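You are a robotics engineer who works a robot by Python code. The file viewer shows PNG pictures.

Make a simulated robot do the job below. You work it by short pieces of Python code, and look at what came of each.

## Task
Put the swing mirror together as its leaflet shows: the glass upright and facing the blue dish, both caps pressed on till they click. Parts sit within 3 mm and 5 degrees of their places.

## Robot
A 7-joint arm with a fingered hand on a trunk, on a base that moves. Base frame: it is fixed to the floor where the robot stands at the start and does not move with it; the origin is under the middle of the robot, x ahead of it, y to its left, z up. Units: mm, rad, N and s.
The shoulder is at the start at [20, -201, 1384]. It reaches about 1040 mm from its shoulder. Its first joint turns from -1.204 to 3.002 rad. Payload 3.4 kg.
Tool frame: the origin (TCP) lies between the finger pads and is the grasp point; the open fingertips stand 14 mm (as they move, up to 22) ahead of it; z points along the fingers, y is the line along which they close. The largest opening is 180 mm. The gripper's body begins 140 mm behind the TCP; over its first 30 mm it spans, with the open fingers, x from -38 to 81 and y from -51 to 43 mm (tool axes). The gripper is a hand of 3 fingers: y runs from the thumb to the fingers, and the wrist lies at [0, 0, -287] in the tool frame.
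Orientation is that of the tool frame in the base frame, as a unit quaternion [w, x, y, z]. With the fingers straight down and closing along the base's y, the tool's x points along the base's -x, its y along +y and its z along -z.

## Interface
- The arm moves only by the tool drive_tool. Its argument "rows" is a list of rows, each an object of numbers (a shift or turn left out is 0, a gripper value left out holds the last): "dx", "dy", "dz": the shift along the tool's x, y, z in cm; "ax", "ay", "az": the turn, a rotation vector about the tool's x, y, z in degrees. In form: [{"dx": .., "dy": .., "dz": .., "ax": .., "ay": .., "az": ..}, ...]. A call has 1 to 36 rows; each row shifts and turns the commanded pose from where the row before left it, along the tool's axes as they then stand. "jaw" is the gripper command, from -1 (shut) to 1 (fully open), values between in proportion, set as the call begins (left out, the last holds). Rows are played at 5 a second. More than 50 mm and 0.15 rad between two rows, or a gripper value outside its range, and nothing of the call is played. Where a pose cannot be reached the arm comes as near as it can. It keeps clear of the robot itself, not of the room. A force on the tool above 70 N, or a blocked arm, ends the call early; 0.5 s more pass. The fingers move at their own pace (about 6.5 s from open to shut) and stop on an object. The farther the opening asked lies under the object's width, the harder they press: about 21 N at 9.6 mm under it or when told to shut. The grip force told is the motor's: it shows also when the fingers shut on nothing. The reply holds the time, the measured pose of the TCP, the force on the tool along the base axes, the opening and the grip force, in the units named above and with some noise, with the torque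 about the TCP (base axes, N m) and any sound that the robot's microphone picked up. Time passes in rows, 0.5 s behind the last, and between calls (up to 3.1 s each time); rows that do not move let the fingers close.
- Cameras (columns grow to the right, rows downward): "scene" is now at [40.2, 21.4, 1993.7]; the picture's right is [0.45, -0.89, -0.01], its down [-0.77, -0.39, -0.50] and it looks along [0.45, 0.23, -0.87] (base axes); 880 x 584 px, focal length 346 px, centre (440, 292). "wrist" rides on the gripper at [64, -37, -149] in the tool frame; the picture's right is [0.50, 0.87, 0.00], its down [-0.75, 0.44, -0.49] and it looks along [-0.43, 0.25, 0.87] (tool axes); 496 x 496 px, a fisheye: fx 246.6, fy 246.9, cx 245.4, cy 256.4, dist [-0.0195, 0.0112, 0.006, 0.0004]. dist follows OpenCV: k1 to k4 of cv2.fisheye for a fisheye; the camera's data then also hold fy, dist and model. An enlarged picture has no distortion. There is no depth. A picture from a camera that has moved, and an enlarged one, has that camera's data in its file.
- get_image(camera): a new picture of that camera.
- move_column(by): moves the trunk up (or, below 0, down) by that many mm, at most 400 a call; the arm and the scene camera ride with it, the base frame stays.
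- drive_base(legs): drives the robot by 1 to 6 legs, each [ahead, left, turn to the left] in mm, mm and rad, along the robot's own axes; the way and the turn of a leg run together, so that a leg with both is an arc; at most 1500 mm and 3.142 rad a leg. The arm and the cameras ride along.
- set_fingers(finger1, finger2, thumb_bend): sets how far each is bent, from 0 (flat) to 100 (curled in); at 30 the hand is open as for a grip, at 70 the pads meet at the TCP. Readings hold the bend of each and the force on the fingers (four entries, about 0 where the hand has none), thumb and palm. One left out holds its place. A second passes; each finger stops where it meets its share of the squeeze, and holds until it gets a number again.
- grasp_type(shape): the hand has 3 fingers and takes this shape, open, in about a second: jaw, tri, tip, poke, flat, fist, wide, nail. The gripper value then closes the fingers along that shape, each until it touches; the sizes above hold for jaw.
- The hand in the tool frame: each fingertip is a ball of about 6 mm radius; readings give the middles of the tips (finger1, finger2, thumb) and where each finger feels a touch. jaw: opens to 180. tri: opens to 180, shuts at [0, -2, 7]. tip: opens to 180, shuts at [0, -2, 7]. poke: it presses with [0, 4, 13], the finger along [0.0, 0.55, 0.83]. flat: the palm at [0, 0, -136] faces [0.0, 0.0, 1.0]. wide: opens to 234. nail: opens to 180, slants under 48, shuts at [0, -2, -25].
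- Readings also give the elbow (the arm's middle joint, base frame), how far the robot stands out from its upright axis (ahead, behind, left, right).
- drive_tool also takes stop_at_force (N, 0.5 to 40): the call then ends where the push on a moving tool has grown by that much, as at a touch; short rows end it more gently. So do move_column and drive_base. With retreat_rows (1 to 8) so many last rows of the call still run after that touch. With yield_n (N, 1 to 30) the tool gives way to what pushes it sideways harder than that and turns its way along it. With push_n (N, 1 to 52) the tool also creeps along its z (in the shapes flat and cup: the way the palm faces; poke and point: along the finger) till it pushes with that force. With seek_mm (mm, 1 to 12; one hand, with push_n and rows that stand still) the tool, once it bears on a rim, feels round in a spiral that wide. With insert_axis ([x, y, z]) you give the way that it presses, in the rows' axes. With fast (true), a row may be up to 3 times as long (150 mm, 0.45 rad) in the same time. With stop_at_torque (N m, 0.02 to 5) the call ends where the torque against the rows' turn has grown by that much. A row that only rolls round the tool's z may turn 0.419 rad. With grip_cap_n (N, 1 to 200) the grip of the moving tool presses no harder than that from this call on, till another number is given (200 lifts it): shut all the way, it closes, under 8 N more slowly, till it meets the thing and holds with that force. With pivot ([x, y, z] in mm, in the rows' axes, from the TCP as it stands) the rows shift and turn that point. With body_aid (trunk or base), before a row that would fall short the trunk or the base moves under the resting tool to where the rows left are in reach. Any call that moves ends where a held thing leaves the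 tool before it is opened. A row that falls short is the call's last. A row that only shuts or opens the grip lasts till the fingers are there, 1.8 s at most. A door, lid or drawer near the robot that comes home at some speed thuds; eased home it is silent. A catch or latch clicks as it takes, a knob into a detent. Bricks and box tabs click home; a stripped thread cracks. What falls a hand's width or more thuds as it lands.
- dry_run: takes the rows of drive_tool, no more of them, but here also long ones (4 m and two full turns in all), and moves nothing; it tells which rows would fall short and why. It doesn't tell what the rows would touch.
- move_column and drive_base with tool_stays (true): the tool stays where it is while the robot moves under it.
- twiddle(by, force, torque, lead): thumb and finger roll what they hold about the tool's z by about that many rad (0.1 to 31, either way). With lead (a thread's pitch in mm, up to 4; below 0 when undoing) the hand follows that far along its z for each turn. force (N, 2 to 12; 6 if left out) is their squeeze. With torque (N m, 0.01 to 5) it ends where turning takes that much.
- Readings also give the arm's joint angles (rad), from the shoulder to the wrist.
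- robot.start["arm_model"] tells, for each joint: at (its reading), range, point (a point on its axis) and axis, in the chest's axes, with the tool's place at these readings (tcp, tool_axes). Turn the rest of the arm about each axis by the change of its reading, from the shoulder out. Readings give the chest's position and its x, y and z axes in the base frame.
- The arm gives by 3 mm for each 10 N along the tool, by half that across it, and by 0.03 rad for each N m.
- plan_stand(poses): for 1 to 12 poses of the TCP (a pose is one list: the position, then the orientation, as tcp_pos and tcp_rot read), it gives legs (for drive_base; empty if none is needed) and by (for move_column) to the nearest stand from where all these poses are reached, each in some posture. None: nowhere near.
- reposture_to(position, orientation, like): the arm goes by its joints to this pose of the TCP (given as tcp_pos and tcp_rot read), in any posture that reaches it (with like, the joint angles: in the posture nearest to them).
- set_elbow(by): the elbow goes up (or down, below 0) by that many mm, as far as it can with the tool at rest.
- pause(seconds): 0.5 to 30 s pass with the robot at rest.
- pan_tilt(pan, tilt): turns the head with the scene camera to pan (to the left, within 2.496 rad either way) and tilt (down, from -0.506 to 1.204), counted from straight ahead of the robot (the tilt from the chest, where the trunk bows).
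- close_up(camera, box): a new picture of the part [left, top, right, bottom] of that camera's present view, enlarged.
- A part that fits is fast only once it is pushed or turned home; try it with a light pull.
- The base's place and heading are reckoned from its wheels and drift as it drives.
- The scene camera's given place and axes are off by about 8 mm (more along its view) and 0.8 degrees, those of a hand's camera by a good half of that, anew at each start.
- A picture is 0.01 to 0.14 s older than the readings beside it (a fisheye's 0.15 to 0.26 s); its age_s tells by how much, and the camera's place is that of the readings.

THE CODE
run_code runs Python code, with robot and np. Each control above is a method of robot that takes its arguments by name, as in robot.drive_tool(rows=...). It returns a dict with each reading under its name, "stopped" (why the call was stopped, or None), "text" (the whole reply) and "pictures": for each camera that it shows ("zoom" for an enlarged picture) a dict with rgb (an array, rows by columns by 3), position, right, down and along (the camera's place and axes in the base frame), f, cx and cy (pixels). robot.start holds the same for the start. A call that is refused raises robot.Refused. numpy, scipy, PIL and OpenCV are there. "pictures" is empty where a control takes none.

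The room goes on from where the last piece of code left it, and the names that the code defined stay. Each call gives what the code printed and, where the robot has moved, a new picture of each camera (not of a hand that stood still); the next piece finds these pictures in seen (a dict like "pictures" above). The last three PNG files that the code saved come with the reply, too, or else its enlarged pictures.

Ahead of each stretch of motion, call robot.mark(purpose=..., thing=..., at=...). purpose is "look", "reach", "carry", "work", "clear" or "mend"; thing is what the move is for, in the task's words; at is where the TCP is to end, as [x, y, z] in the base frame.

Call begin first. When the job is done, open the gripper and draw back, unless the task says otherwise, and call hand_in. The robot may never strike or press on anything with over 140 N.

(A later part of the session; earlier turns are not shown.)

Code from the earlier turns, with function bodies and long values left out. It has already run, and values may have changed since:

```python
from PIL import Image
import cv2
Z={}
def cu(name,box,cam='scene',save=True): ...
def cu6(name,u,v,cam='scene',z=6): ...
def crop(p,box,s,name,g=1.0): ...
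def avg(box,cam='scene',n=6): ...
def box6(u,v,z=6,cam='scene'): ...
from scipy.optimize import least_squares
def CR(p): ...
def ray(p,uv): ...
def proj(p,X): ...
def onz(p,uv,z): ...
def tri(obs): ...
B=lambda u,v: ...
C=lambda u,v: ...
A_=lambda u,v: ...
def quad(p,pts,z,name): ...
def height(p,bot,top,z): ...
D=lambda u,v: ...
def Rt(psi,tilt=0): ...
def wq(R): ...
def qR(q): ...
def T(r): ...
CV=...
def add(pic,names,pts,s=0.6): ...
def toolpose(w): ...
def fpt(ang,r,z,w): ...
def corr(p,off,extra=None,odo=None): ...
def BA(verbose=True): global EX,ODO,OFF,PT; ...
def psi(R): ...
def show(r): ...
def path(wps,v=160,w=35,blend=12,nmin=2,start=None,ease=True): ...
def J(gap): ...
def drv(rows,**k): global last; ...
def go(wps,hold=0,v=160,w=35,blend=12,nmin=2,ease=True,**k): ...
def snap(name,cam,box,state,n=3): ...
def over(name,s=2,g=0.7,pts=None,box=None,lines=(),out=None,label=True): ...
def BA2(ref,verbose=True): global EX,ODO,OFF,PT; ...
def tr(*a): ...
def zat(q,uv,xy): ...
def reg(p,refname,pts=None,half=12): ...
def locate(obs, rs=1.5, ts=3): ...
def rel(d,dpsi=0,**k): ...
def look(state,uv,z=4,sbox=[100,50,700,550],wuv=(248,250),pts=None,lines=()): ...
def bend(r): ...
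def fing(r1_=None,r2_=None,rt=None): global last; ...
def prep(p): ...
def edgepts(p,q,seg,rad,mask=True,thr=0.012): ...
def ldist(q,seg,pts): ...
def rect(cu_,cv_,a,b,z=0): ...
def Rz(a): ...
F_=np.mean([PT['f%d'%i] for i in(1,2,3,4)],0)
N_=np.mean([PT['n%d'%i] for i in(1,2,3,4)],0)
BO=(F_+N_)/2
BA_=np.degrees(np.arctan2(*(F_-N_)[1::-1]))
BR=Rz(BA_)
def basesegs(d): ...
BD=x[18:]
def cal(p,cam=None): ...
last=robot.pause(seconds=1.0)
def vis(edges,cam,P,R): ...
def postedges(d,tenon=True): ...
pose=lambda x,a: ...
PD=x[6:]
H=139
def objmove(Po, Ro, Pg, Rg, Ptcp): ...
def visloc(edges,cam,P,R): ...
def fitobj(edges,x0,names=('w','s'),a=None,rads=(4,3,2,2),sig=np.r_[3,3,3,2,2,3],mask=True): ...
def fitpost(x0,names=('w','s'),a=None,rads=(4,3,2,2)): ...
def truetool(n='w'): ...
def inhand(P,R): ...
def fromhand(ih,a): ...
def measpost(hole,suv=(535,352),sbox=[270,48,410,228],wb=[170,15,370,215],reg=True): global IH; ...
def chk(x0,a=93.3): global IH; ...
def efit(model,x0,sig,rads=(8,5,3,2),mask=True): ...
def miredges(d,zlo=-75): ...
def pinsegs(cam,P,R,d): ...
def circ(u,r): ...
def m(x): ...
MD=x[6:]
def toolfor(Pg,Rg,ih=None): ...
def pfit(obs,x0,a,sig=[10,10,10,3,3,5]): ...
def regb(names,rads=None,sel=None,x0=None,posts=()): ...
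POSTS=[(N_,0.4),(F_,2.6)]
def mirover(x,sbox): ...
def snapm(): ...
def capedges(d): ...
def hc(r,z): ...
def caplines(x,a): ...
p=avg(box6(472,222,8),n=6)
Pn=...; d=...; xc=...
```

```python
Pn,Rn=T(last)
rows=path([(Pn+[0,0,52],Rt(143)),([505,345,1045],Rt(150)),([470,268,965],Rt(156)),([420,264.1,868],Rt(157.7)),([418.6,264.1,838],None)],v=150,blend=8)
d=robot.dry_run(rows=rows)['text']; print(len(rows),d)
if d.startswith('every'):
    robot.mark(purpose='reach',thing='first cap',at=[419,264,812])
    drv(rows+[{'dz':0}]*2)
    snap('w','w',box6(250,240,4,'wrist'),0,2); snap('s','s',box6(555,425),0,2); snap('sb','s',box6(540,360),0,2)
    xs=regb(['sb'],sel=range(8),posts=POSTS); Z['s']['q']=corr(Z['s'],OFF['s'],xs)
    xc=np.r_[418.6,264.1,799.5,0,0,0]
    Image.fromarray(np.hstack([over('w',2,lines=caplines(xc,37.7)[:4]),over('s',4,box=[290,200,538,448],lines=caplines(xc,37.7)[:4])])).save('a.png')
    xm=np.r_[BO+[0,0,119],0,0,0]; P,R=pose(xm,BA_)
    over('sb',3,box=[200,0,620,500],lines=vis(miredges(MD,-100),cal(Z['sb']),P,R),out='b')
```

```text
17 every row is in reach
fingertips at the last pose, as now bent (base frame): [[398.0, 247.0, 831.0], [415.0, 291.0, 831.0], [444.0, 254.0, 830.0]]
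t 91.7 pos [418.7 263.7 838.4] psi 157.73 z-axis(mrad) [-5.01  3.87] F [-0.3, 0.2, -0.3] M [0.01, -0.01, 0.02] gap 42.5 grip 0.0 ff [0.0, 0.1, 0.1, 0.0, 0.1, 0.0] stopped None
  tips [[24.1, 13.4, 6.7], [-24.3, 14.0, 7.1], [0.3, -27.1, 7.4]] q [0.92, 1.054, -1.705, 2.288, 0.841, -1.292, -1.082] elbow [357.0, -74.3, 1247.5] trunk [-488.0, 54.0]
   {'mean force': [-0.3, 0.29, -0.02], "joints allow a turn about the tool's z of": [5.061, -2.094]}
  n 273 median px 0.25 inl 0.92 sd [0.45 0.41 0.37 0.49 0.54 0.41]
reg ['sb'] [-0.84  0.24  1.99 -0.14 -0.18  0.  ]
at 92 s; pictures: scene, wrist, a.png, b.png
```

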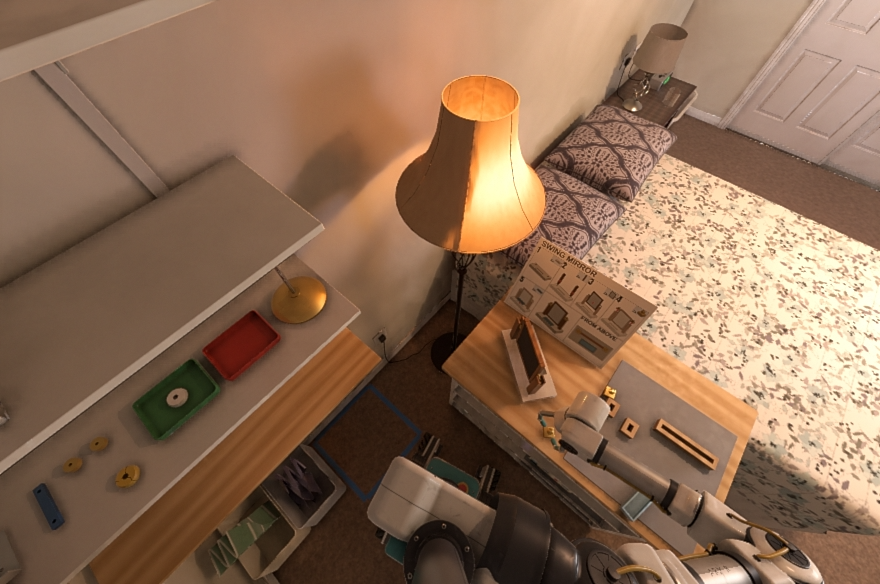

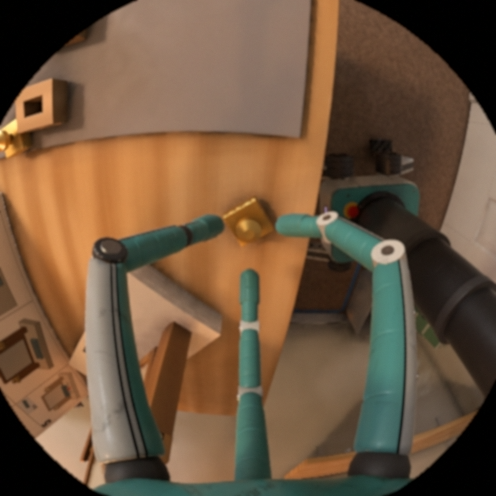

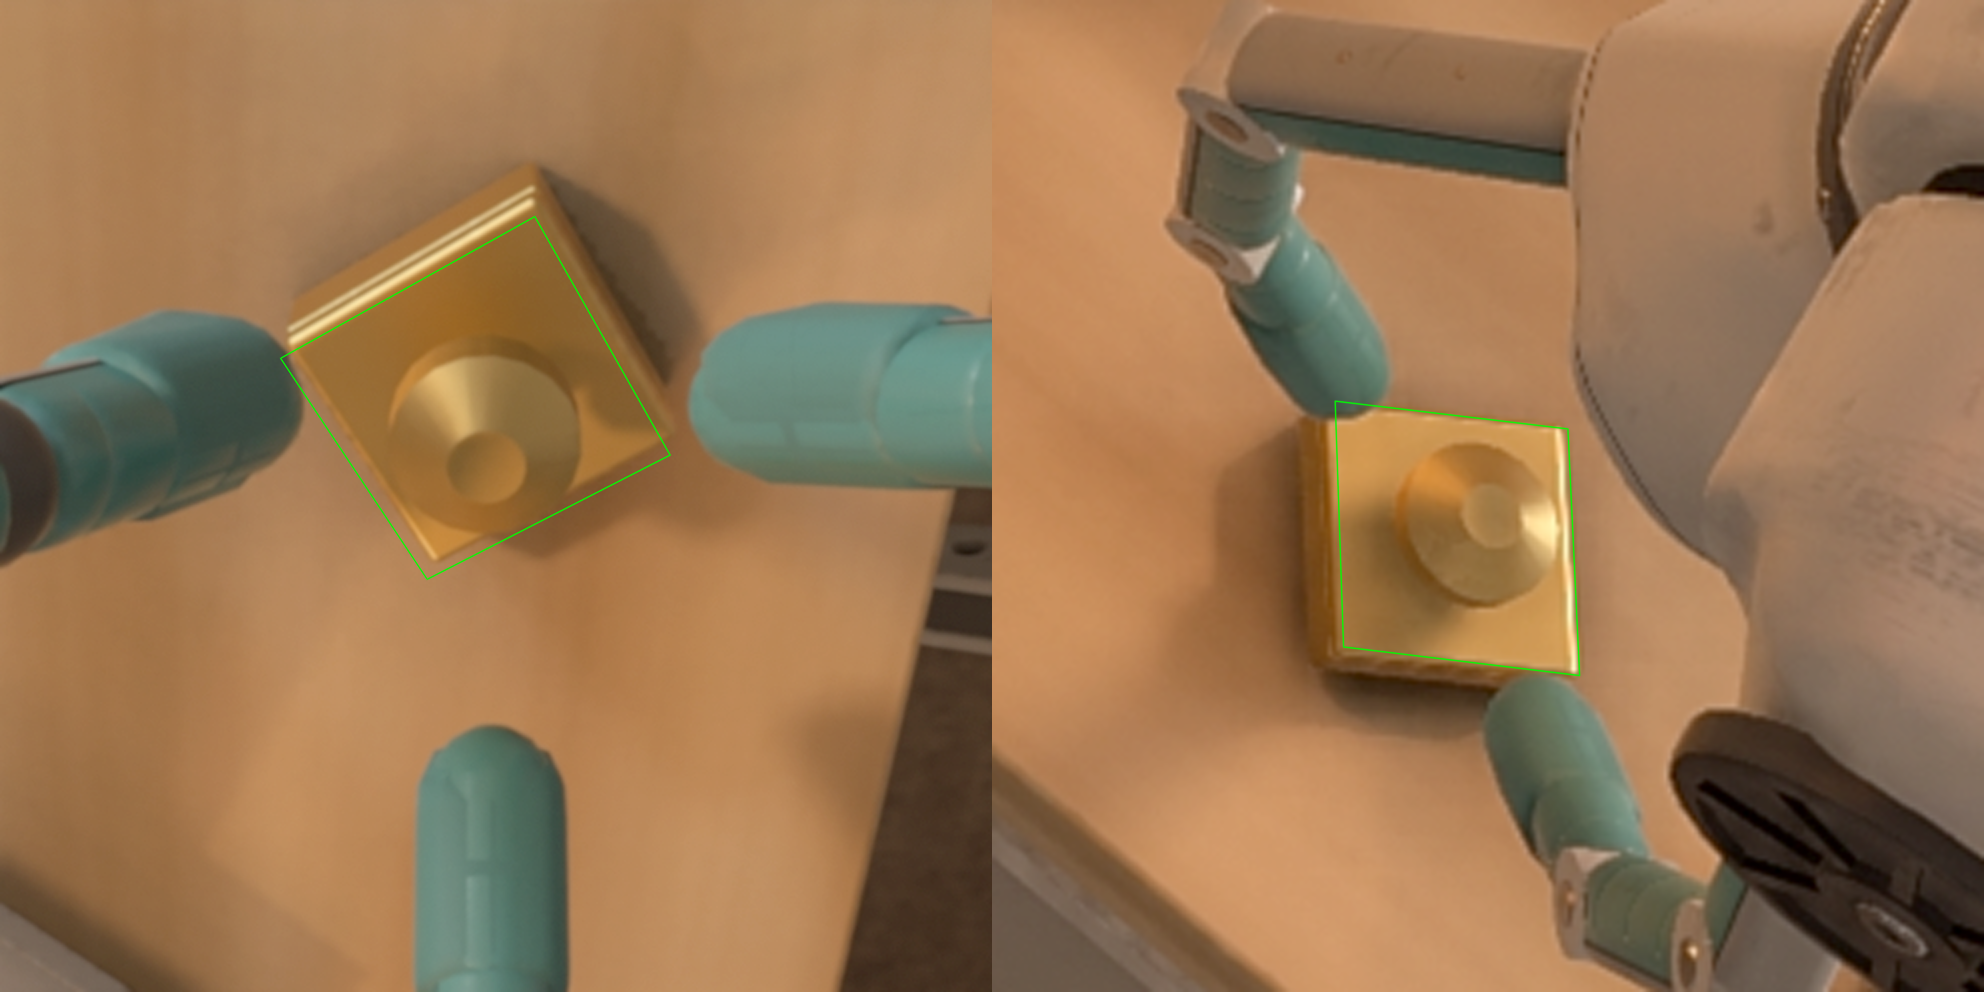

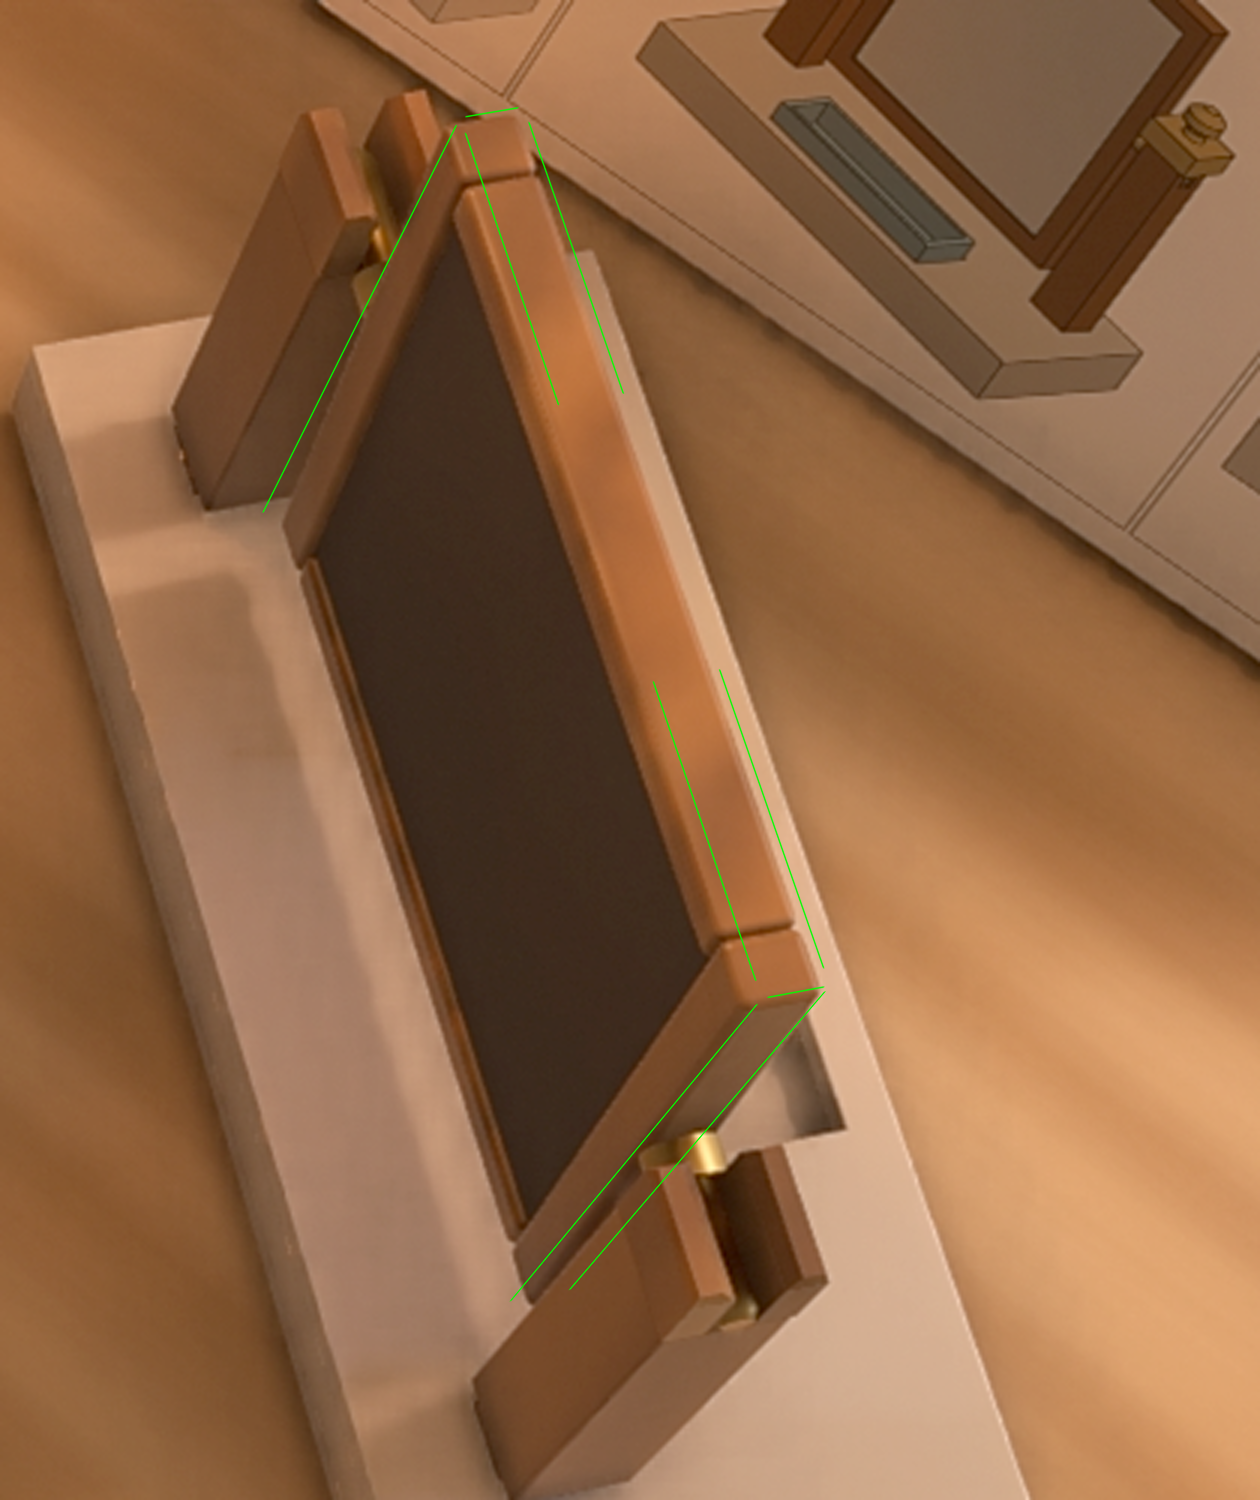

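```python
CA=15.2
def cappts(): return np.array([[CA,CA,0],[CA,-CA,0],[-CA,-CA,0],[-CA,CA,0]])
def capfit(picks,x0,a,sig=[10,10,10,3,3,5]):
    P,R=pose(x0,a); obs=[]
    for n,(cs,k) in picks.items():
        pr=proj(cal(Z[n]),P+R.apply(cappts()))
        for c in cs: obs.append((n,cappts()[np.argmin(np.linalg.norm(pr-CV[n](*c),axis=1))],c))
        if k: obs.append((n,(0,0,18),k))
    return pfit(obs,x0,a,sig)
S=lambda *l:[(u-992,v) for u,v in l]
x=capfit({'w':([(534,203),(289,346),(434,563),(671,437)],(486,467)),'s':(S((1567,428),(1578,675),(1339,649)),S((1492,516))[0])},xc,37.7,[10,10,10,.3,.3,5])
P,R=pose(x,37.7); IH=inhand(P,R); print(IH[0],truetool()[0])
```

```text
pfit [418.33 263.39 797.33  -0.18  -0.07   0.75] [-0.05  2.15 -0.2   1.27 -0.08 -0.29 -1.09  0.58 -0.85 -1.72 -1.03  2.33 -0.17  1.04  1.79  1.37  0.1   2.24]
[-0.28 -0.33 41.42] [418.09 263.08 838.75]
at 92 s; pictures: none, as the robot has not moved
```

```python
rel([0.2,0.3,-27],dpsi=0.7,v=50,jaw=J(34))
drv([{'dz':0}]*7,jaw=-1)
snap('w','w',box6(250,240,4,'wrist'),0,2); snap('s','s',box6(555,425),0,2); Z['s']['q']=corr(Z['s'],OFF['s'],xs); xc=x
Image.fromarray(np.hstack([over('w',2,lines=caplines(xc,37.7)[:4]),over('s',4,box=[290,200,538,448],lines=caplines(xc,37.7)[:4])])).save('a.png')
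```

```text
t 93.3 pos [420.6 262.7 810.8] psi 158.08 z-axis(mrad) [-6.67  2.73] F [0.7, -0.7, 0.0] M [-0.01, -0.01, -0.01] gap 34.0 grip 0.1 ff [0.0, 0.0, 0.0, 0.0, 0.0, 0.0] stopped None
  tips [[19.8, 11.7, 6.7], [-20.6, 11.2, 6.8], [-0.1, -22.6, 7.0]] q [0.881, 1.026, -1.721, 2.224, 0.805, -1.246, -1.098] elbow [360.3, -69.5, 1232.8] trunk [-488.0, 54.0]
   {"joints allow a turn about the tool's z of": [5.411, -2.094]}
t 95.9 pos [421.1 263.1 810.7] psi 158.08 z-axis(mrad) [-5.55  1.08] F [0.4, -0.2, -0.8] M [0.0, 0.0, 0.03] gap 17.0 grip 14.7 ff [13.9, 12.9, 0.1, 0.0, 13.0, 0.1] stopped None
  tips [[13.6, 8.7, 6.7], [-10.8, 6.5, 7.3], [0.0, -11.4, 6.0]] q [0.881, 1.025, -1.721, 2.222, 0.805, -1.246, -1.098] elbow [356.7, -71.2, 1233.6] trunk [-488.0, 54.0]
   {'mean force': [0.14, -0.12, 0.28], 'touch': [[9.4, 5.9, 6.1], [-8.0, 6.7, 6.3], [-0.2, -7.7, 5.7]], "joints allow a turn about the tool's z of": [5.411, -2.094]}
at 96 s; pictures: scene, wrist, a.png
```

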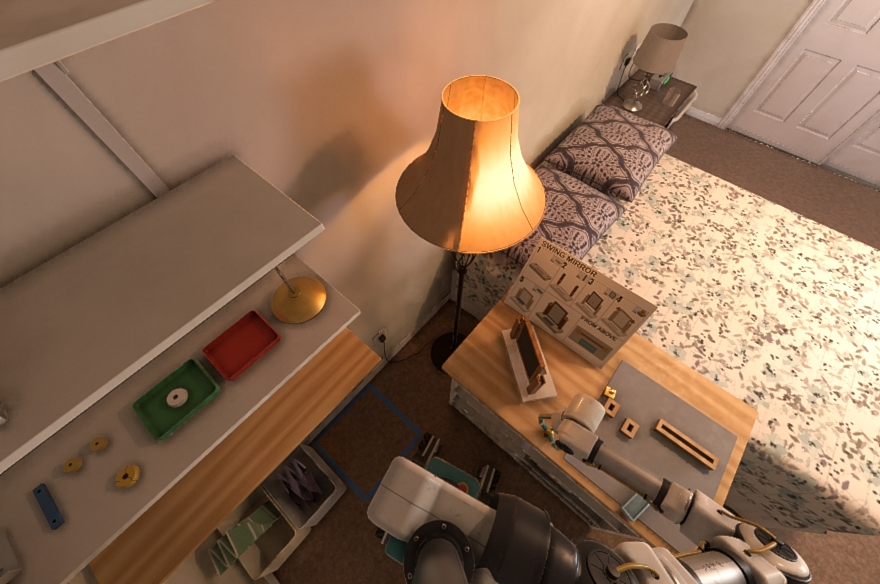

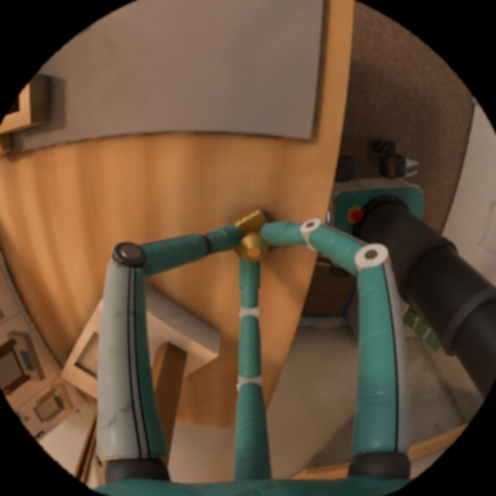

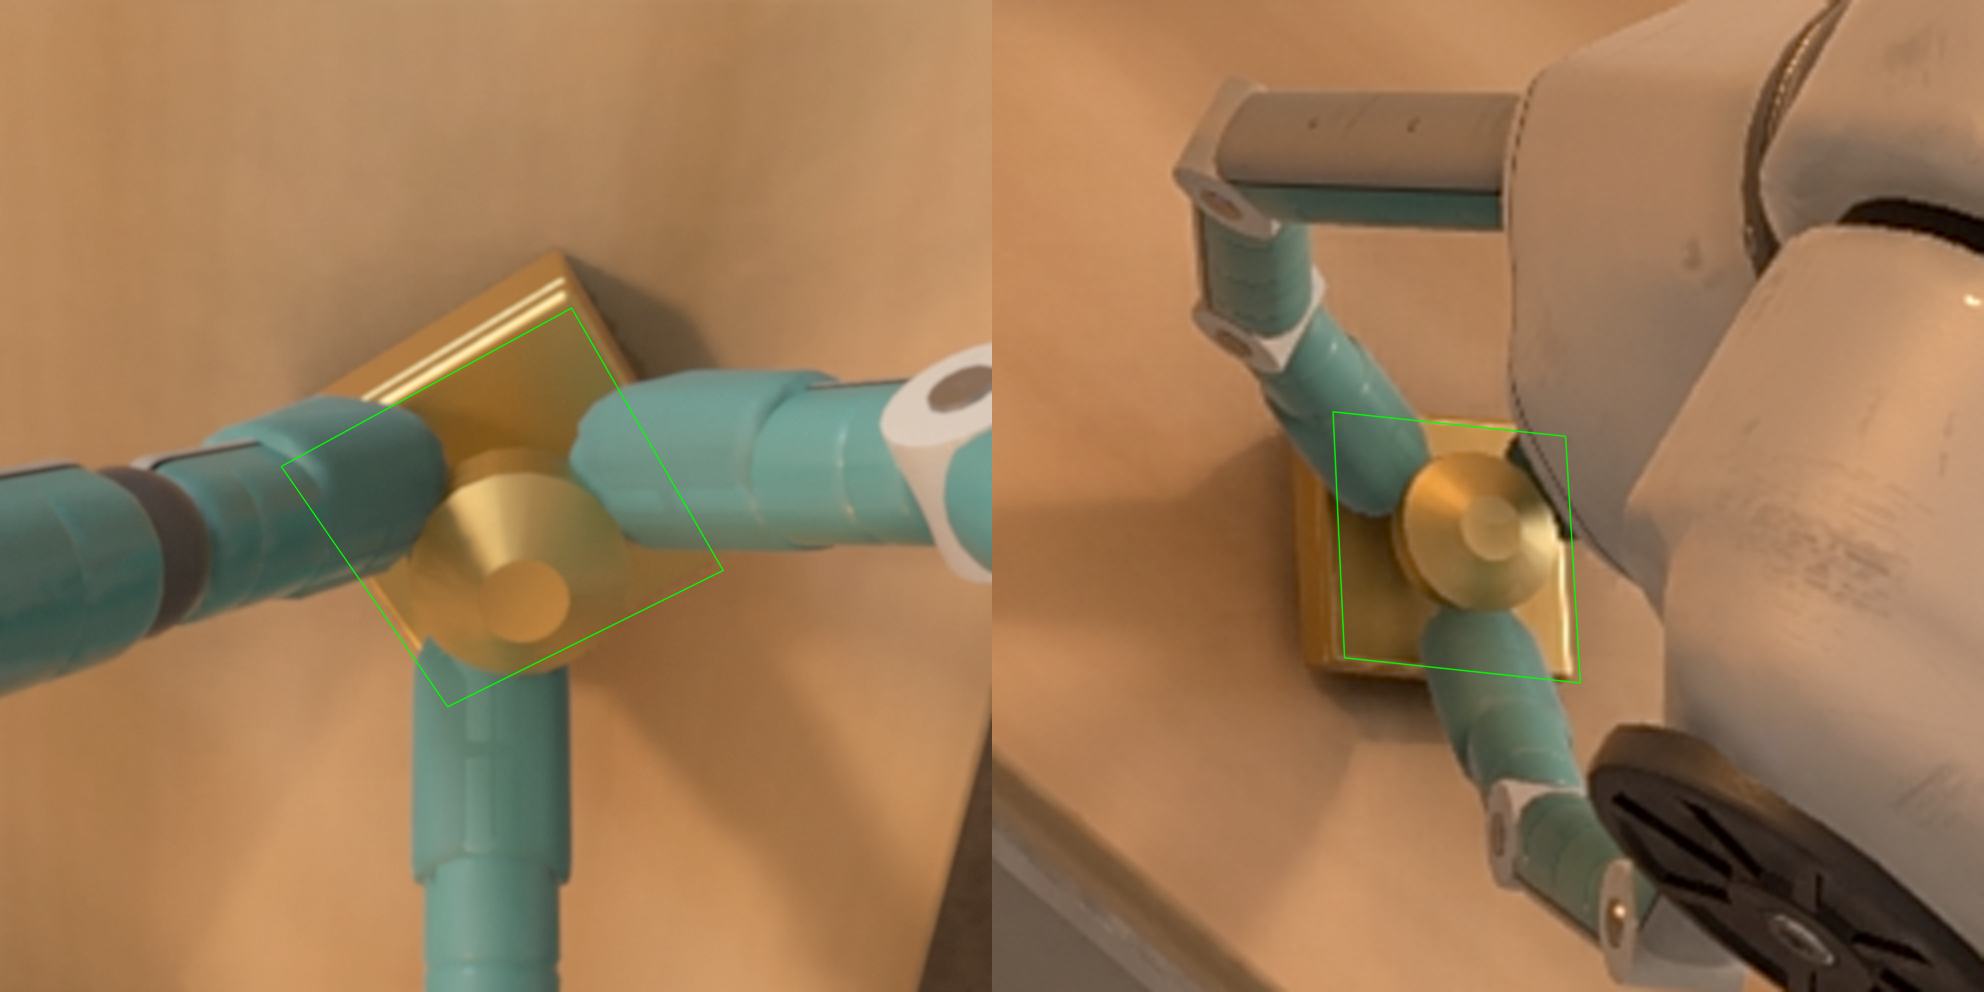

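```python
PO={}
for k,h in (('n',N_),('f',F_)):
    x,_=fitobj(postedges(PD),np.r_[h,0,0,0],names=('sb',),rads=(3,2,2),sig=np.r_[1,1,.05,1,1,3]); PO[k]=x; P,R=pose(x,BA_); print(k,BR.inv().apply(P+R.apply([0,0,H])-h))
Pn,Rn=T(last); U=BR.apply([1,0,0])
hv=N_+[0,0,139+28+9]-4*U
rows=path([(Pn+[0,0,35],None),([455,290,955],Rt(169)),(hv-40*U+[0,0,6],Rt(174.6)),(hv,None)],v=130,blend=8)
d=robot.dry_run(rows=rows)['text']; print(len(rows),d)
def snapc(suv,wb):
    snap('w','w',box6(250,225,4,'wrist'),0,2); snap('wB','w',wb,0,2); snap('s','s',box6(*suv),0,2)
if d.startswith('every'):
    robot.mark(purpose='carry',thing='first cap',at=[478,387,970])
    drv(rows+[{'dz':0}]*3)
    snapc((540,360),[130,120,370,360])
    regb(['s'],sel=range(8)); regb(['w','wB'],sel=range(8),rads=(6,4,2,2))
    pl=lambda n:vis(postedges(PD),cal(Z[n]),*pose(PO['n'],BA_))
    Image.fromarray(np.hstack([over('w',2,lines=pl('w')),over('s',5,box=[330,320,528,518])[:990].repeat(1,0)[np.r_[0:990,989,989]]])).save('a.png')
    over('wB',2.5,lines=basesegs(BD)[:8],out='b')
```

```text
n 82 median px 0.23 inl 0.93 sd [0.32 0.11 0.03 0.07 0.13 0.32]
obj [476.93 386.49 813.58  -0.03   0.22   0.61]
n [ -0.09   0.06 139.  ]
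  n 69 median px 0.16 inl 0.94 sd [0.27 0.13 0.03 0.09 0.12 0.37]
obj [592.62 549.78 813.59   0.01   0.11  -0.2 ]
f [  0.34  -0.1  139.  ]
13 every row is in reach
fingertips at the last pose, as now bent (base frame): [[464.0, 372.0, 983.0], [467.0, 396.0, 983.0], [485.0, 383.0, 984.0]]
t 99.3 pos [474.8 384.9 990.3] psi 174.73 z-axis(mrad) [-1.22  4.3 ] F [0.0, 0.2, 0.5] M [0.04, -0.01, -0.02] gap 17.0 grip 14.7 ff [15.1, 14.2, 0.0, 0.0, 11.8, 0.0] stopped None
  tips [[13.6, 8.7, 6.7], [-10.8, 6.5, 7.3], [0.0, -11.4, 6.0]] q [1.257, 0.798, -1.536, 2.26, 1.274, -1.562, -1.285] elbow [441.7, 17.7, 1291.6] trunk [-488.0, 54.0]
   {'mean force': [0.12, -0.15, -0.9], 'touch': [[9.9, 5.6, 6.2], [-8.2, 6.0, 6.1], [0.1, -7.7, 5.9]], "joints allow a turn about the tool's z of": [4.363, -1.745]}
  n 98 median px 0.22 inl 0.95 sd [0.58 0.55 0.52 0.68 0.73 0.53]
reg ['s'] [-0.26  0.16  1.6  -0.51 -0.77  0.47]
  n 164 median px 0.48 inl 0.76 sd [1.73 1.79 0.85 0.62 0.56 0.35]
reg ['w', 'wB'] [ 2.12 -1.04 -1.38 -0.45 -0.31 -0.29]
at 99 s; pictures: scene, wrist, a.png, b.png
```

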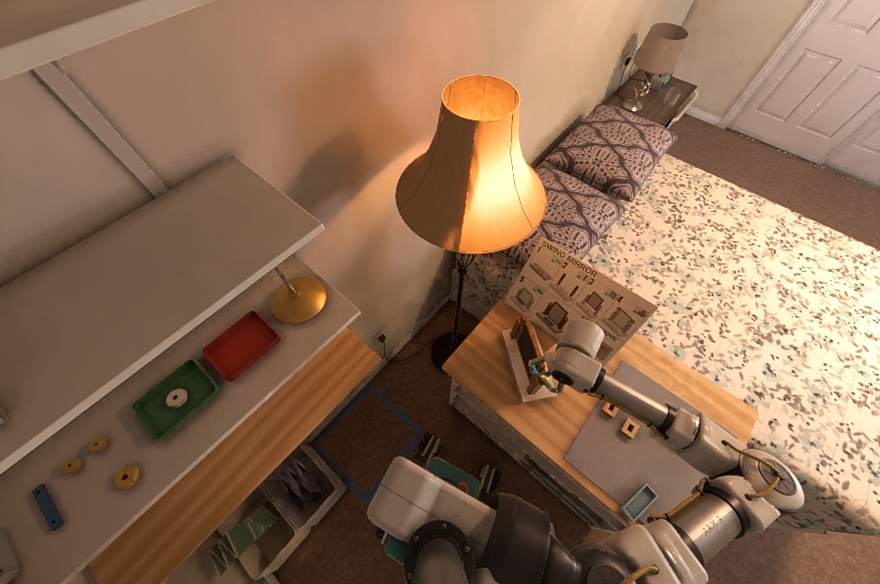

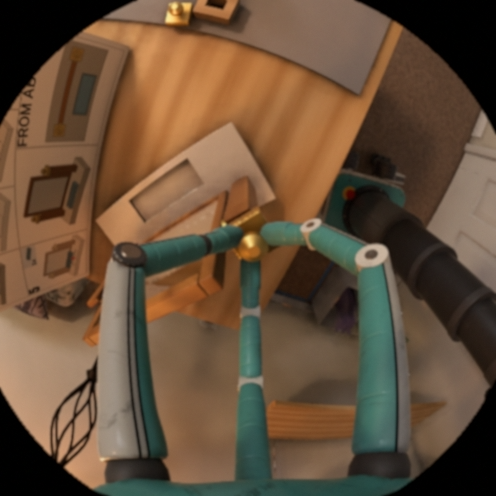

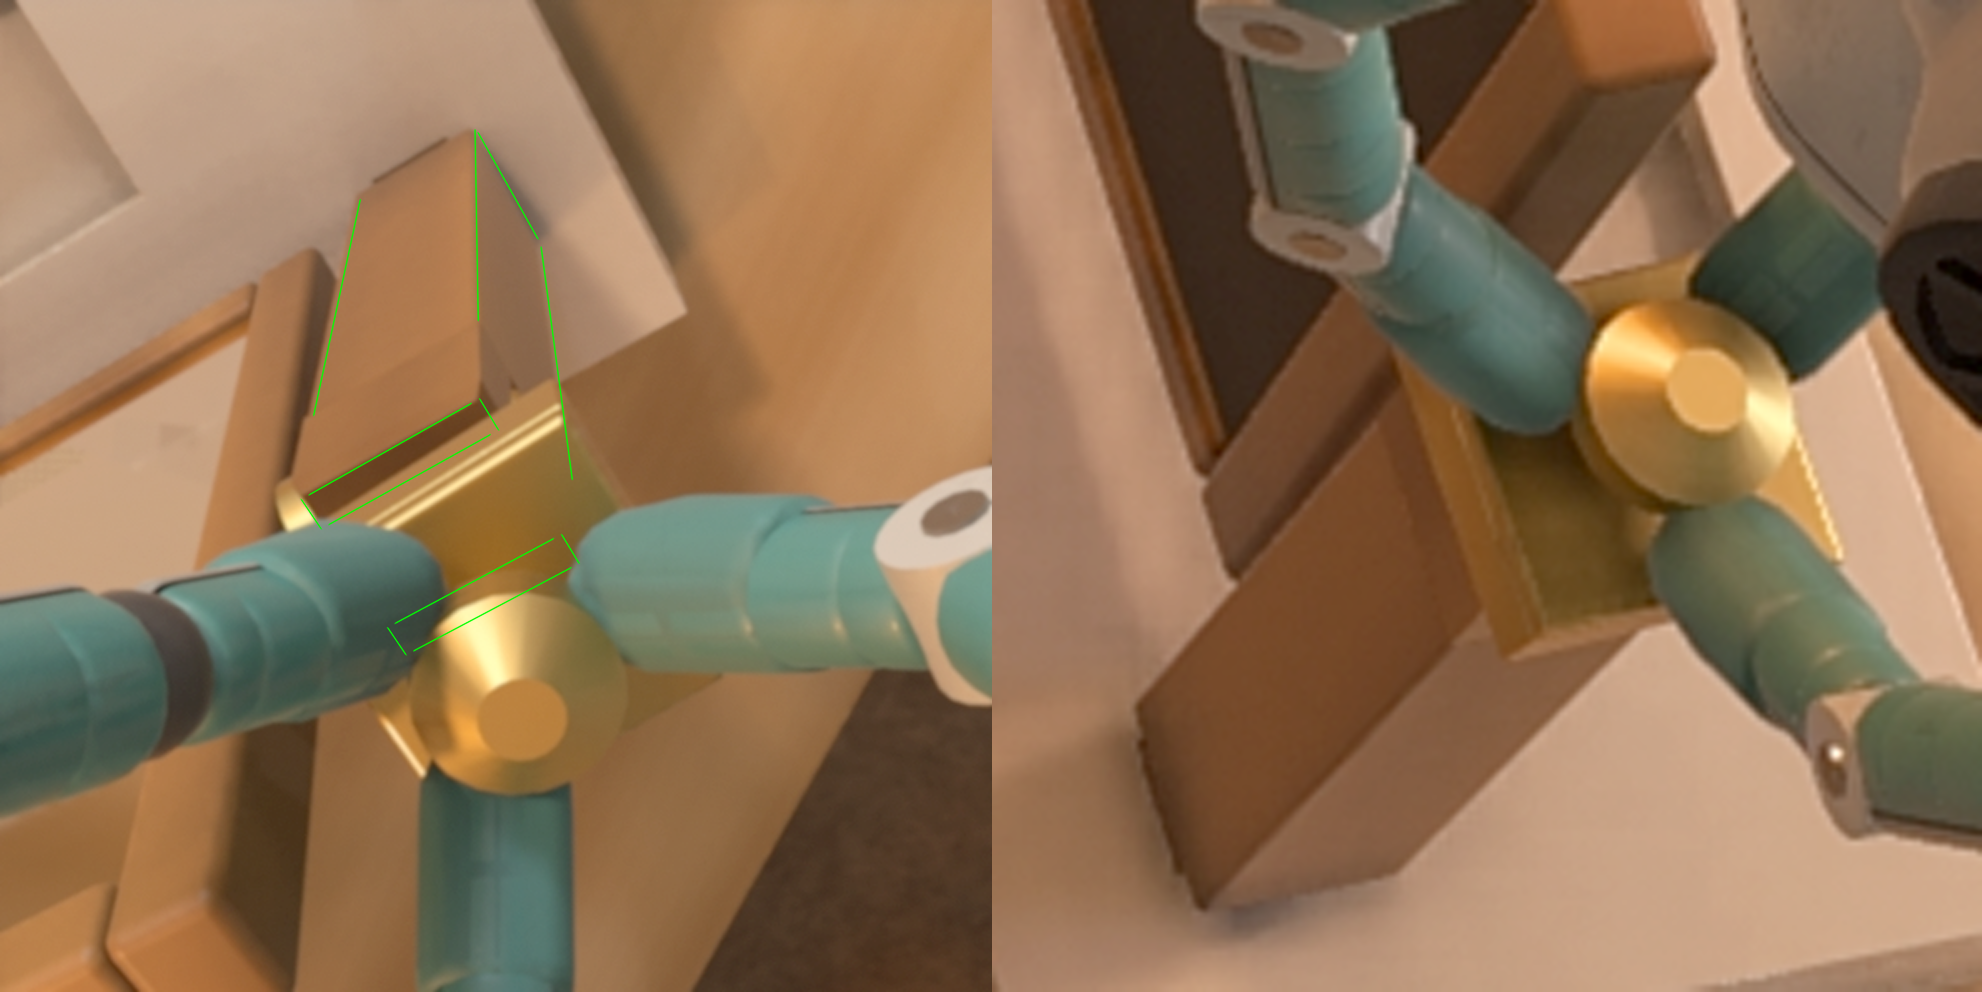

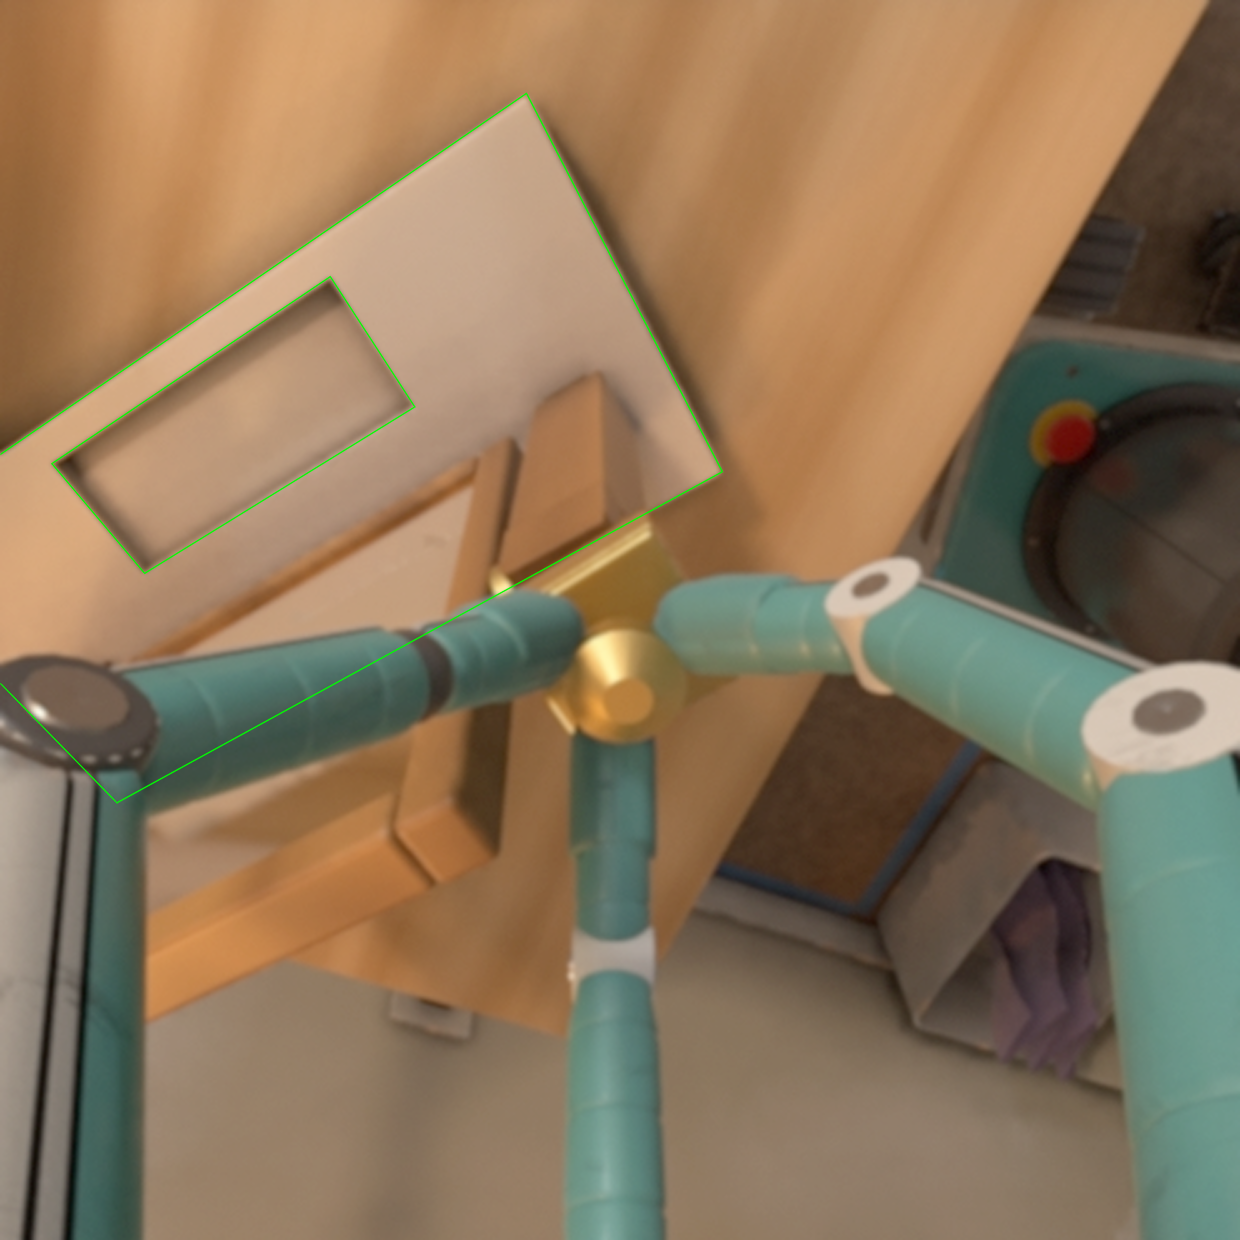

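```python
CH=14.0; CA=15.4
def gfit(pts,lines,x0,a,sig=[10,10,10,3,3,5]):
    def res(x):
        P,R=pose(x,a); o=[proj(cal(Z[n]),P+R.apply(X))[0]-CV[n](*uv) for n,X,uv in pts]
        o+=[ldist(cal(Z[n]),P+R.apply(s),[CV[n](*q) for q in uvs]) for n,s,uvs in lines]
        return np.r_[np.concatenate(o),(x-x0)/sig]
    s=least_squares(res,x0); print('gfit',s.x,s.fun[:-6]); return s.x
cc=lambda i,j,z=0:(i*CA,j*CA,z)
EU=lambda i:[cc(i,-1),cc(i,1)]; EV=lambda j:[cc(-1,j),cc(1,j)]
regb(['w','wB'],sel=range(8),rads=(4,3,2,2),posts=[(N_,0.6)])
WP=[('w',cc(-1,-1),(566,418)),('w',cc(-1,-1,-CH),(554,378)),('w',(0,0,18),(521,718))]
WL=[('w',EU(1),[(370,706),(422,778)]),('w',EV(1),[(628,730),(720,676)]),('w',EV(-1),[(388,529)])]
x=gfit(WP+[('s',cc(-1,1),(551,624)),('s',cc(-1,1,-CH),(517,659)),('s',cc(-1,-1),(851,562)),('s',(0,0,18),(714,390))],WL+[('s',EU(1),[(588,284),(700,259)])],np.r_[N_+[0,0,162],0,0,0],BA_)
P,R=pose(x,BA_); IH=inhand(P,R); print('in hand',IH[0],'mouth - post top',BR.inv().apply(P+R.apply([0,0,-CH])-N_-[0,0,H]))
xp,L=fitobj(postedges(PD),PO['n'],rads=(3,2,2),sig=np.r_[.5,.5,.1,.5,.5,2])
def caplines(x,a):
    P,R=pose(x,a); return [P+R.apply(s) for s in rect(0,0,CA,CA)+rect(0,0,CA,CA,-CH)+[hc(4,18),hc(9.7,13)]]
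def capshow(x,sbox,xp=None):
    ex=lambda n:(vis(postedges(PD),cal(Z[n]),*pose(xp,BA_)) if xp is not None else [])
    Image.fromarray(np.hstack([over('w',2,lines=caplines(x,BA_)+ex('w'))[:990],over('s',5,box=[sbox[0],sbox[1],sbox[0]+198,sbox[1]+198],lines=caplines(x,BA_)+ex('s'))])).save('a.png')
capshow(x,(330,320),xp)
```

```text
n 282 median px 0.47 inl 0.86 sd [0.6  0.62 0.74 0.17 0.18 0.21]
reg ['w', 'wB'] [0.27 0.93 0.34 0.27 0.1  0.48]
gfit [471.67 383.47 979.03   3.03  -1.04   1.55] [ 0.56  2.09  0.    0.71  0.46 -1.6   1.38 -1.16  0.01 -2.04  1.13 -1.83 -1.09 -0.78 -1.59 -1.3   1.06 -0.41  0.05  1.22  1.03]
in hand [ 0.66  1.89 13.19] mouth - post top [-5.2   3.22 12.46]
  n 143 median px 0.26 inl 0.90 sd [0.08 0.08 0.07 0.05 0.04 0.16]
obj [477.64 386.35 813.59  -0.15   0.01   0.01]
at 99 s; pictures: a.png
```

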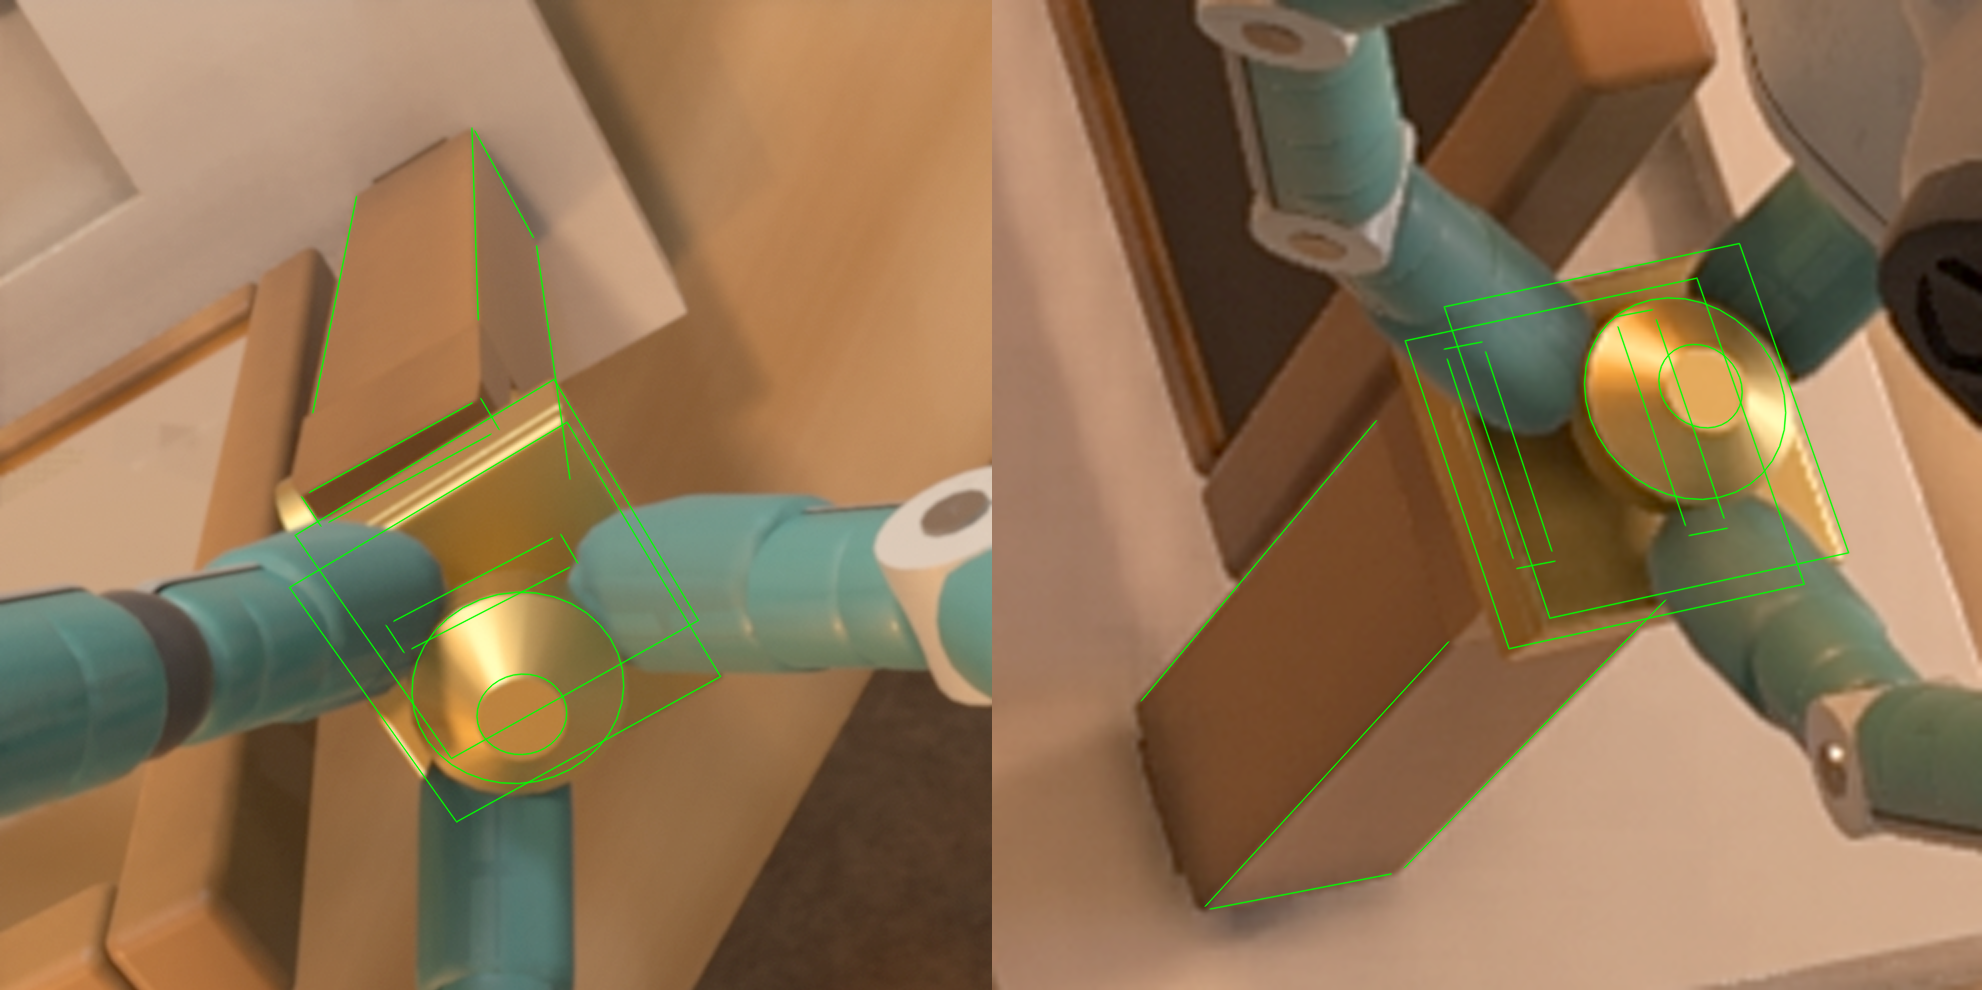

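```python
snap('wt','w',box6(250,240,4,'wrist'),0,3)
q=dict(Z['wt']); 
for k in ('position','right','down','along'): q[k]=Z['w']['q'][k]
Z['wt']['q']=q
im=over('wt',2)
for c in [(567,296),(556,249),(524,601),(366,577),(420,651),(326,396),(388,403),(718,556),(628,603)]: cv2.circle(im,c,2,(0,0,255),-1)
Image.fromarray(cv2.resize(im[200:760,250:810],None,fx=2,fy=2,interpolation=cv2.INTER_CUBIC)).save('a.png')
xt=gfit([('wt',cc(-1,-1),(567,296)),('wt',cc(-1,-1,-CH),(556,249)),('wt',(0,0,18),(524,601))],[('wt',EU(1),[(366,579),(419,652)]),('wt',EV(-1),[(388,403)])],x*[1,1,1,0,0,0],BA_,[10,10,.3,10,10,10])
```

```text
gfit [471.93 383.52 979.14   1.27  -2.68   1.05] [ 0.95  1.07 -1.1  -0.14 -0.61 -0.68 -0.54 -0.32 -0.13]
at 99 s; pictures: a.png
```

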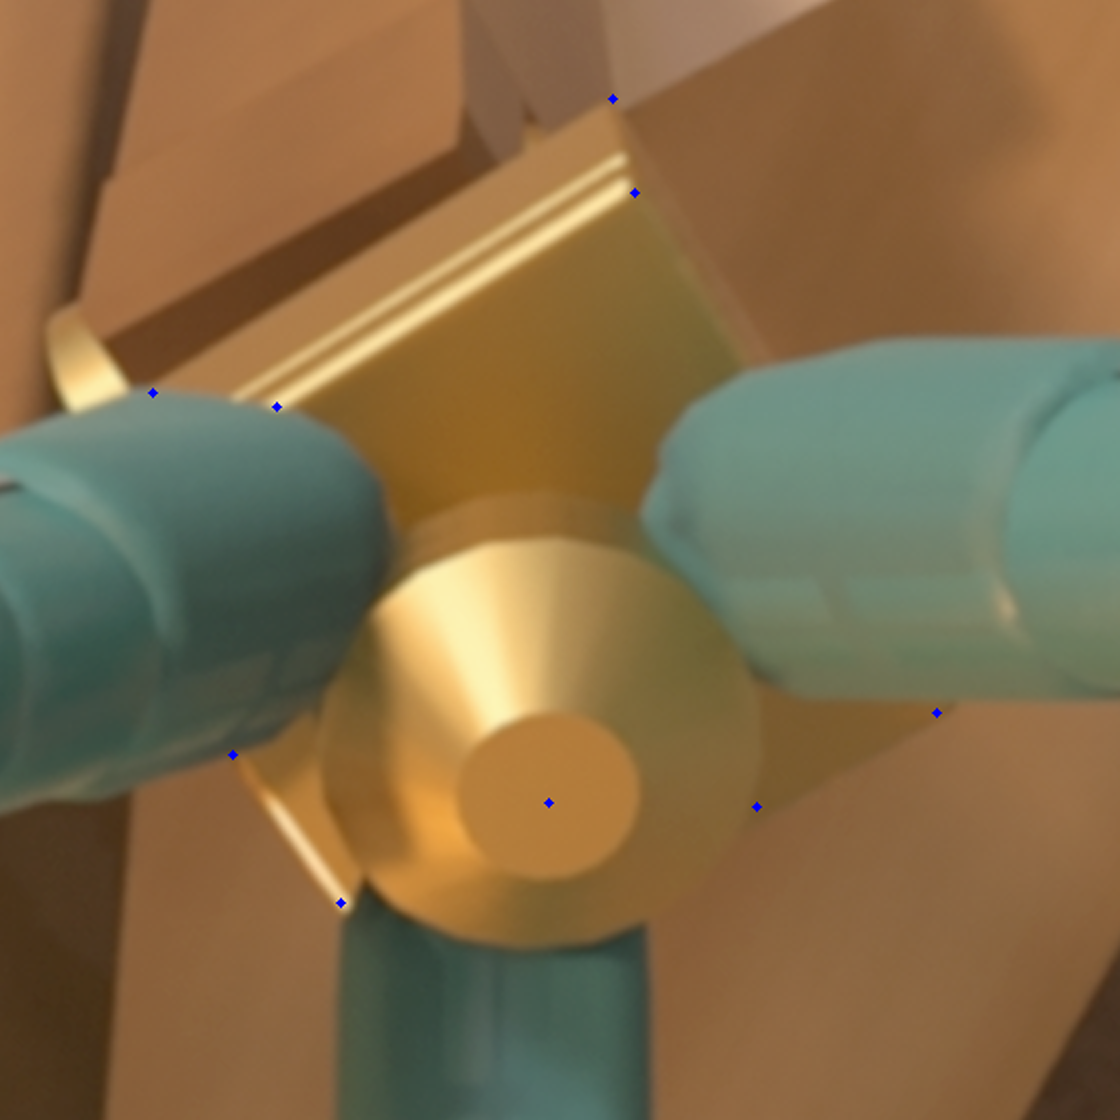

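```python
Ptt,Rtt=truetool()
hp=[('wt',cc(-1,-1),(534,203)),('wt',cc(1,-1),(289,346)),('wt',cc(1,1),(434,563)),('wt',cc(-1,1),(671,437)),('wt',(0,0,18),(486,467)),('wt',cc(-1,-1,-CH),(530,163))]
xh=gfit(hp,[],np.r_[Ptt+Rtt.apply([0,0,41.4]),0,0,0],BA_,[10,10,10,10,10,10]); print(Rtt.inv().apply(xh[:3]-Ptt))
xw_=gfit([('wt',cc(-1,-1),(565,293)),('wt',cc(-1,-1,-CH),(557,252)),('wt',(0,0,18),(524.5,597.5))],[('wt',EU(1),[(367,580),(421,656)]),('wt',EV(-1),[(388,404)]),('wt',EV(1),[(630,609),(726,555)])],x*[1,1,1,0,0,0],BA_,[10,10,1,10,10,10])
xs_=gfit([('s',cc(-1,1),(551,624)),('s',cc(-1,1,-CH),(517,659)),('s',cc(-1,-1),(851,562)),('s',(0,0,18),(714,390))],[('s',EU(1),[(588,284),(700,259)])],x*[1,1,1,0,0,0],BA_,[10,10,1,10,10,10])
```

```text
gfit [473.9  384.16 950.86  -1.01  -0.92   0.9 ] [ 0.8   0.71 -1.2   0.62  0.07 -0.67  0.55 -0.12 -0.19 -0.74 -0.02  0.18]
[-0.08 -0.34 41.36]
gfit [471.88 383.1  980.37   2.9   -0.99   2.1 ] [ 1.24  1.24 -1.29 -0.28 -0.75 -0.8  -0.15 -0.7  -0.19  0.04 -0.08]
gfit [470.9  383.23 979.06   3.41   0.72   1.46] [ 1.13 -0.04 -0.91 -0.44  0.4  -0.14 -0.73  0.04 -0.11 -0.49]
at 99 s; pictures: none, as the robot has not moved
```

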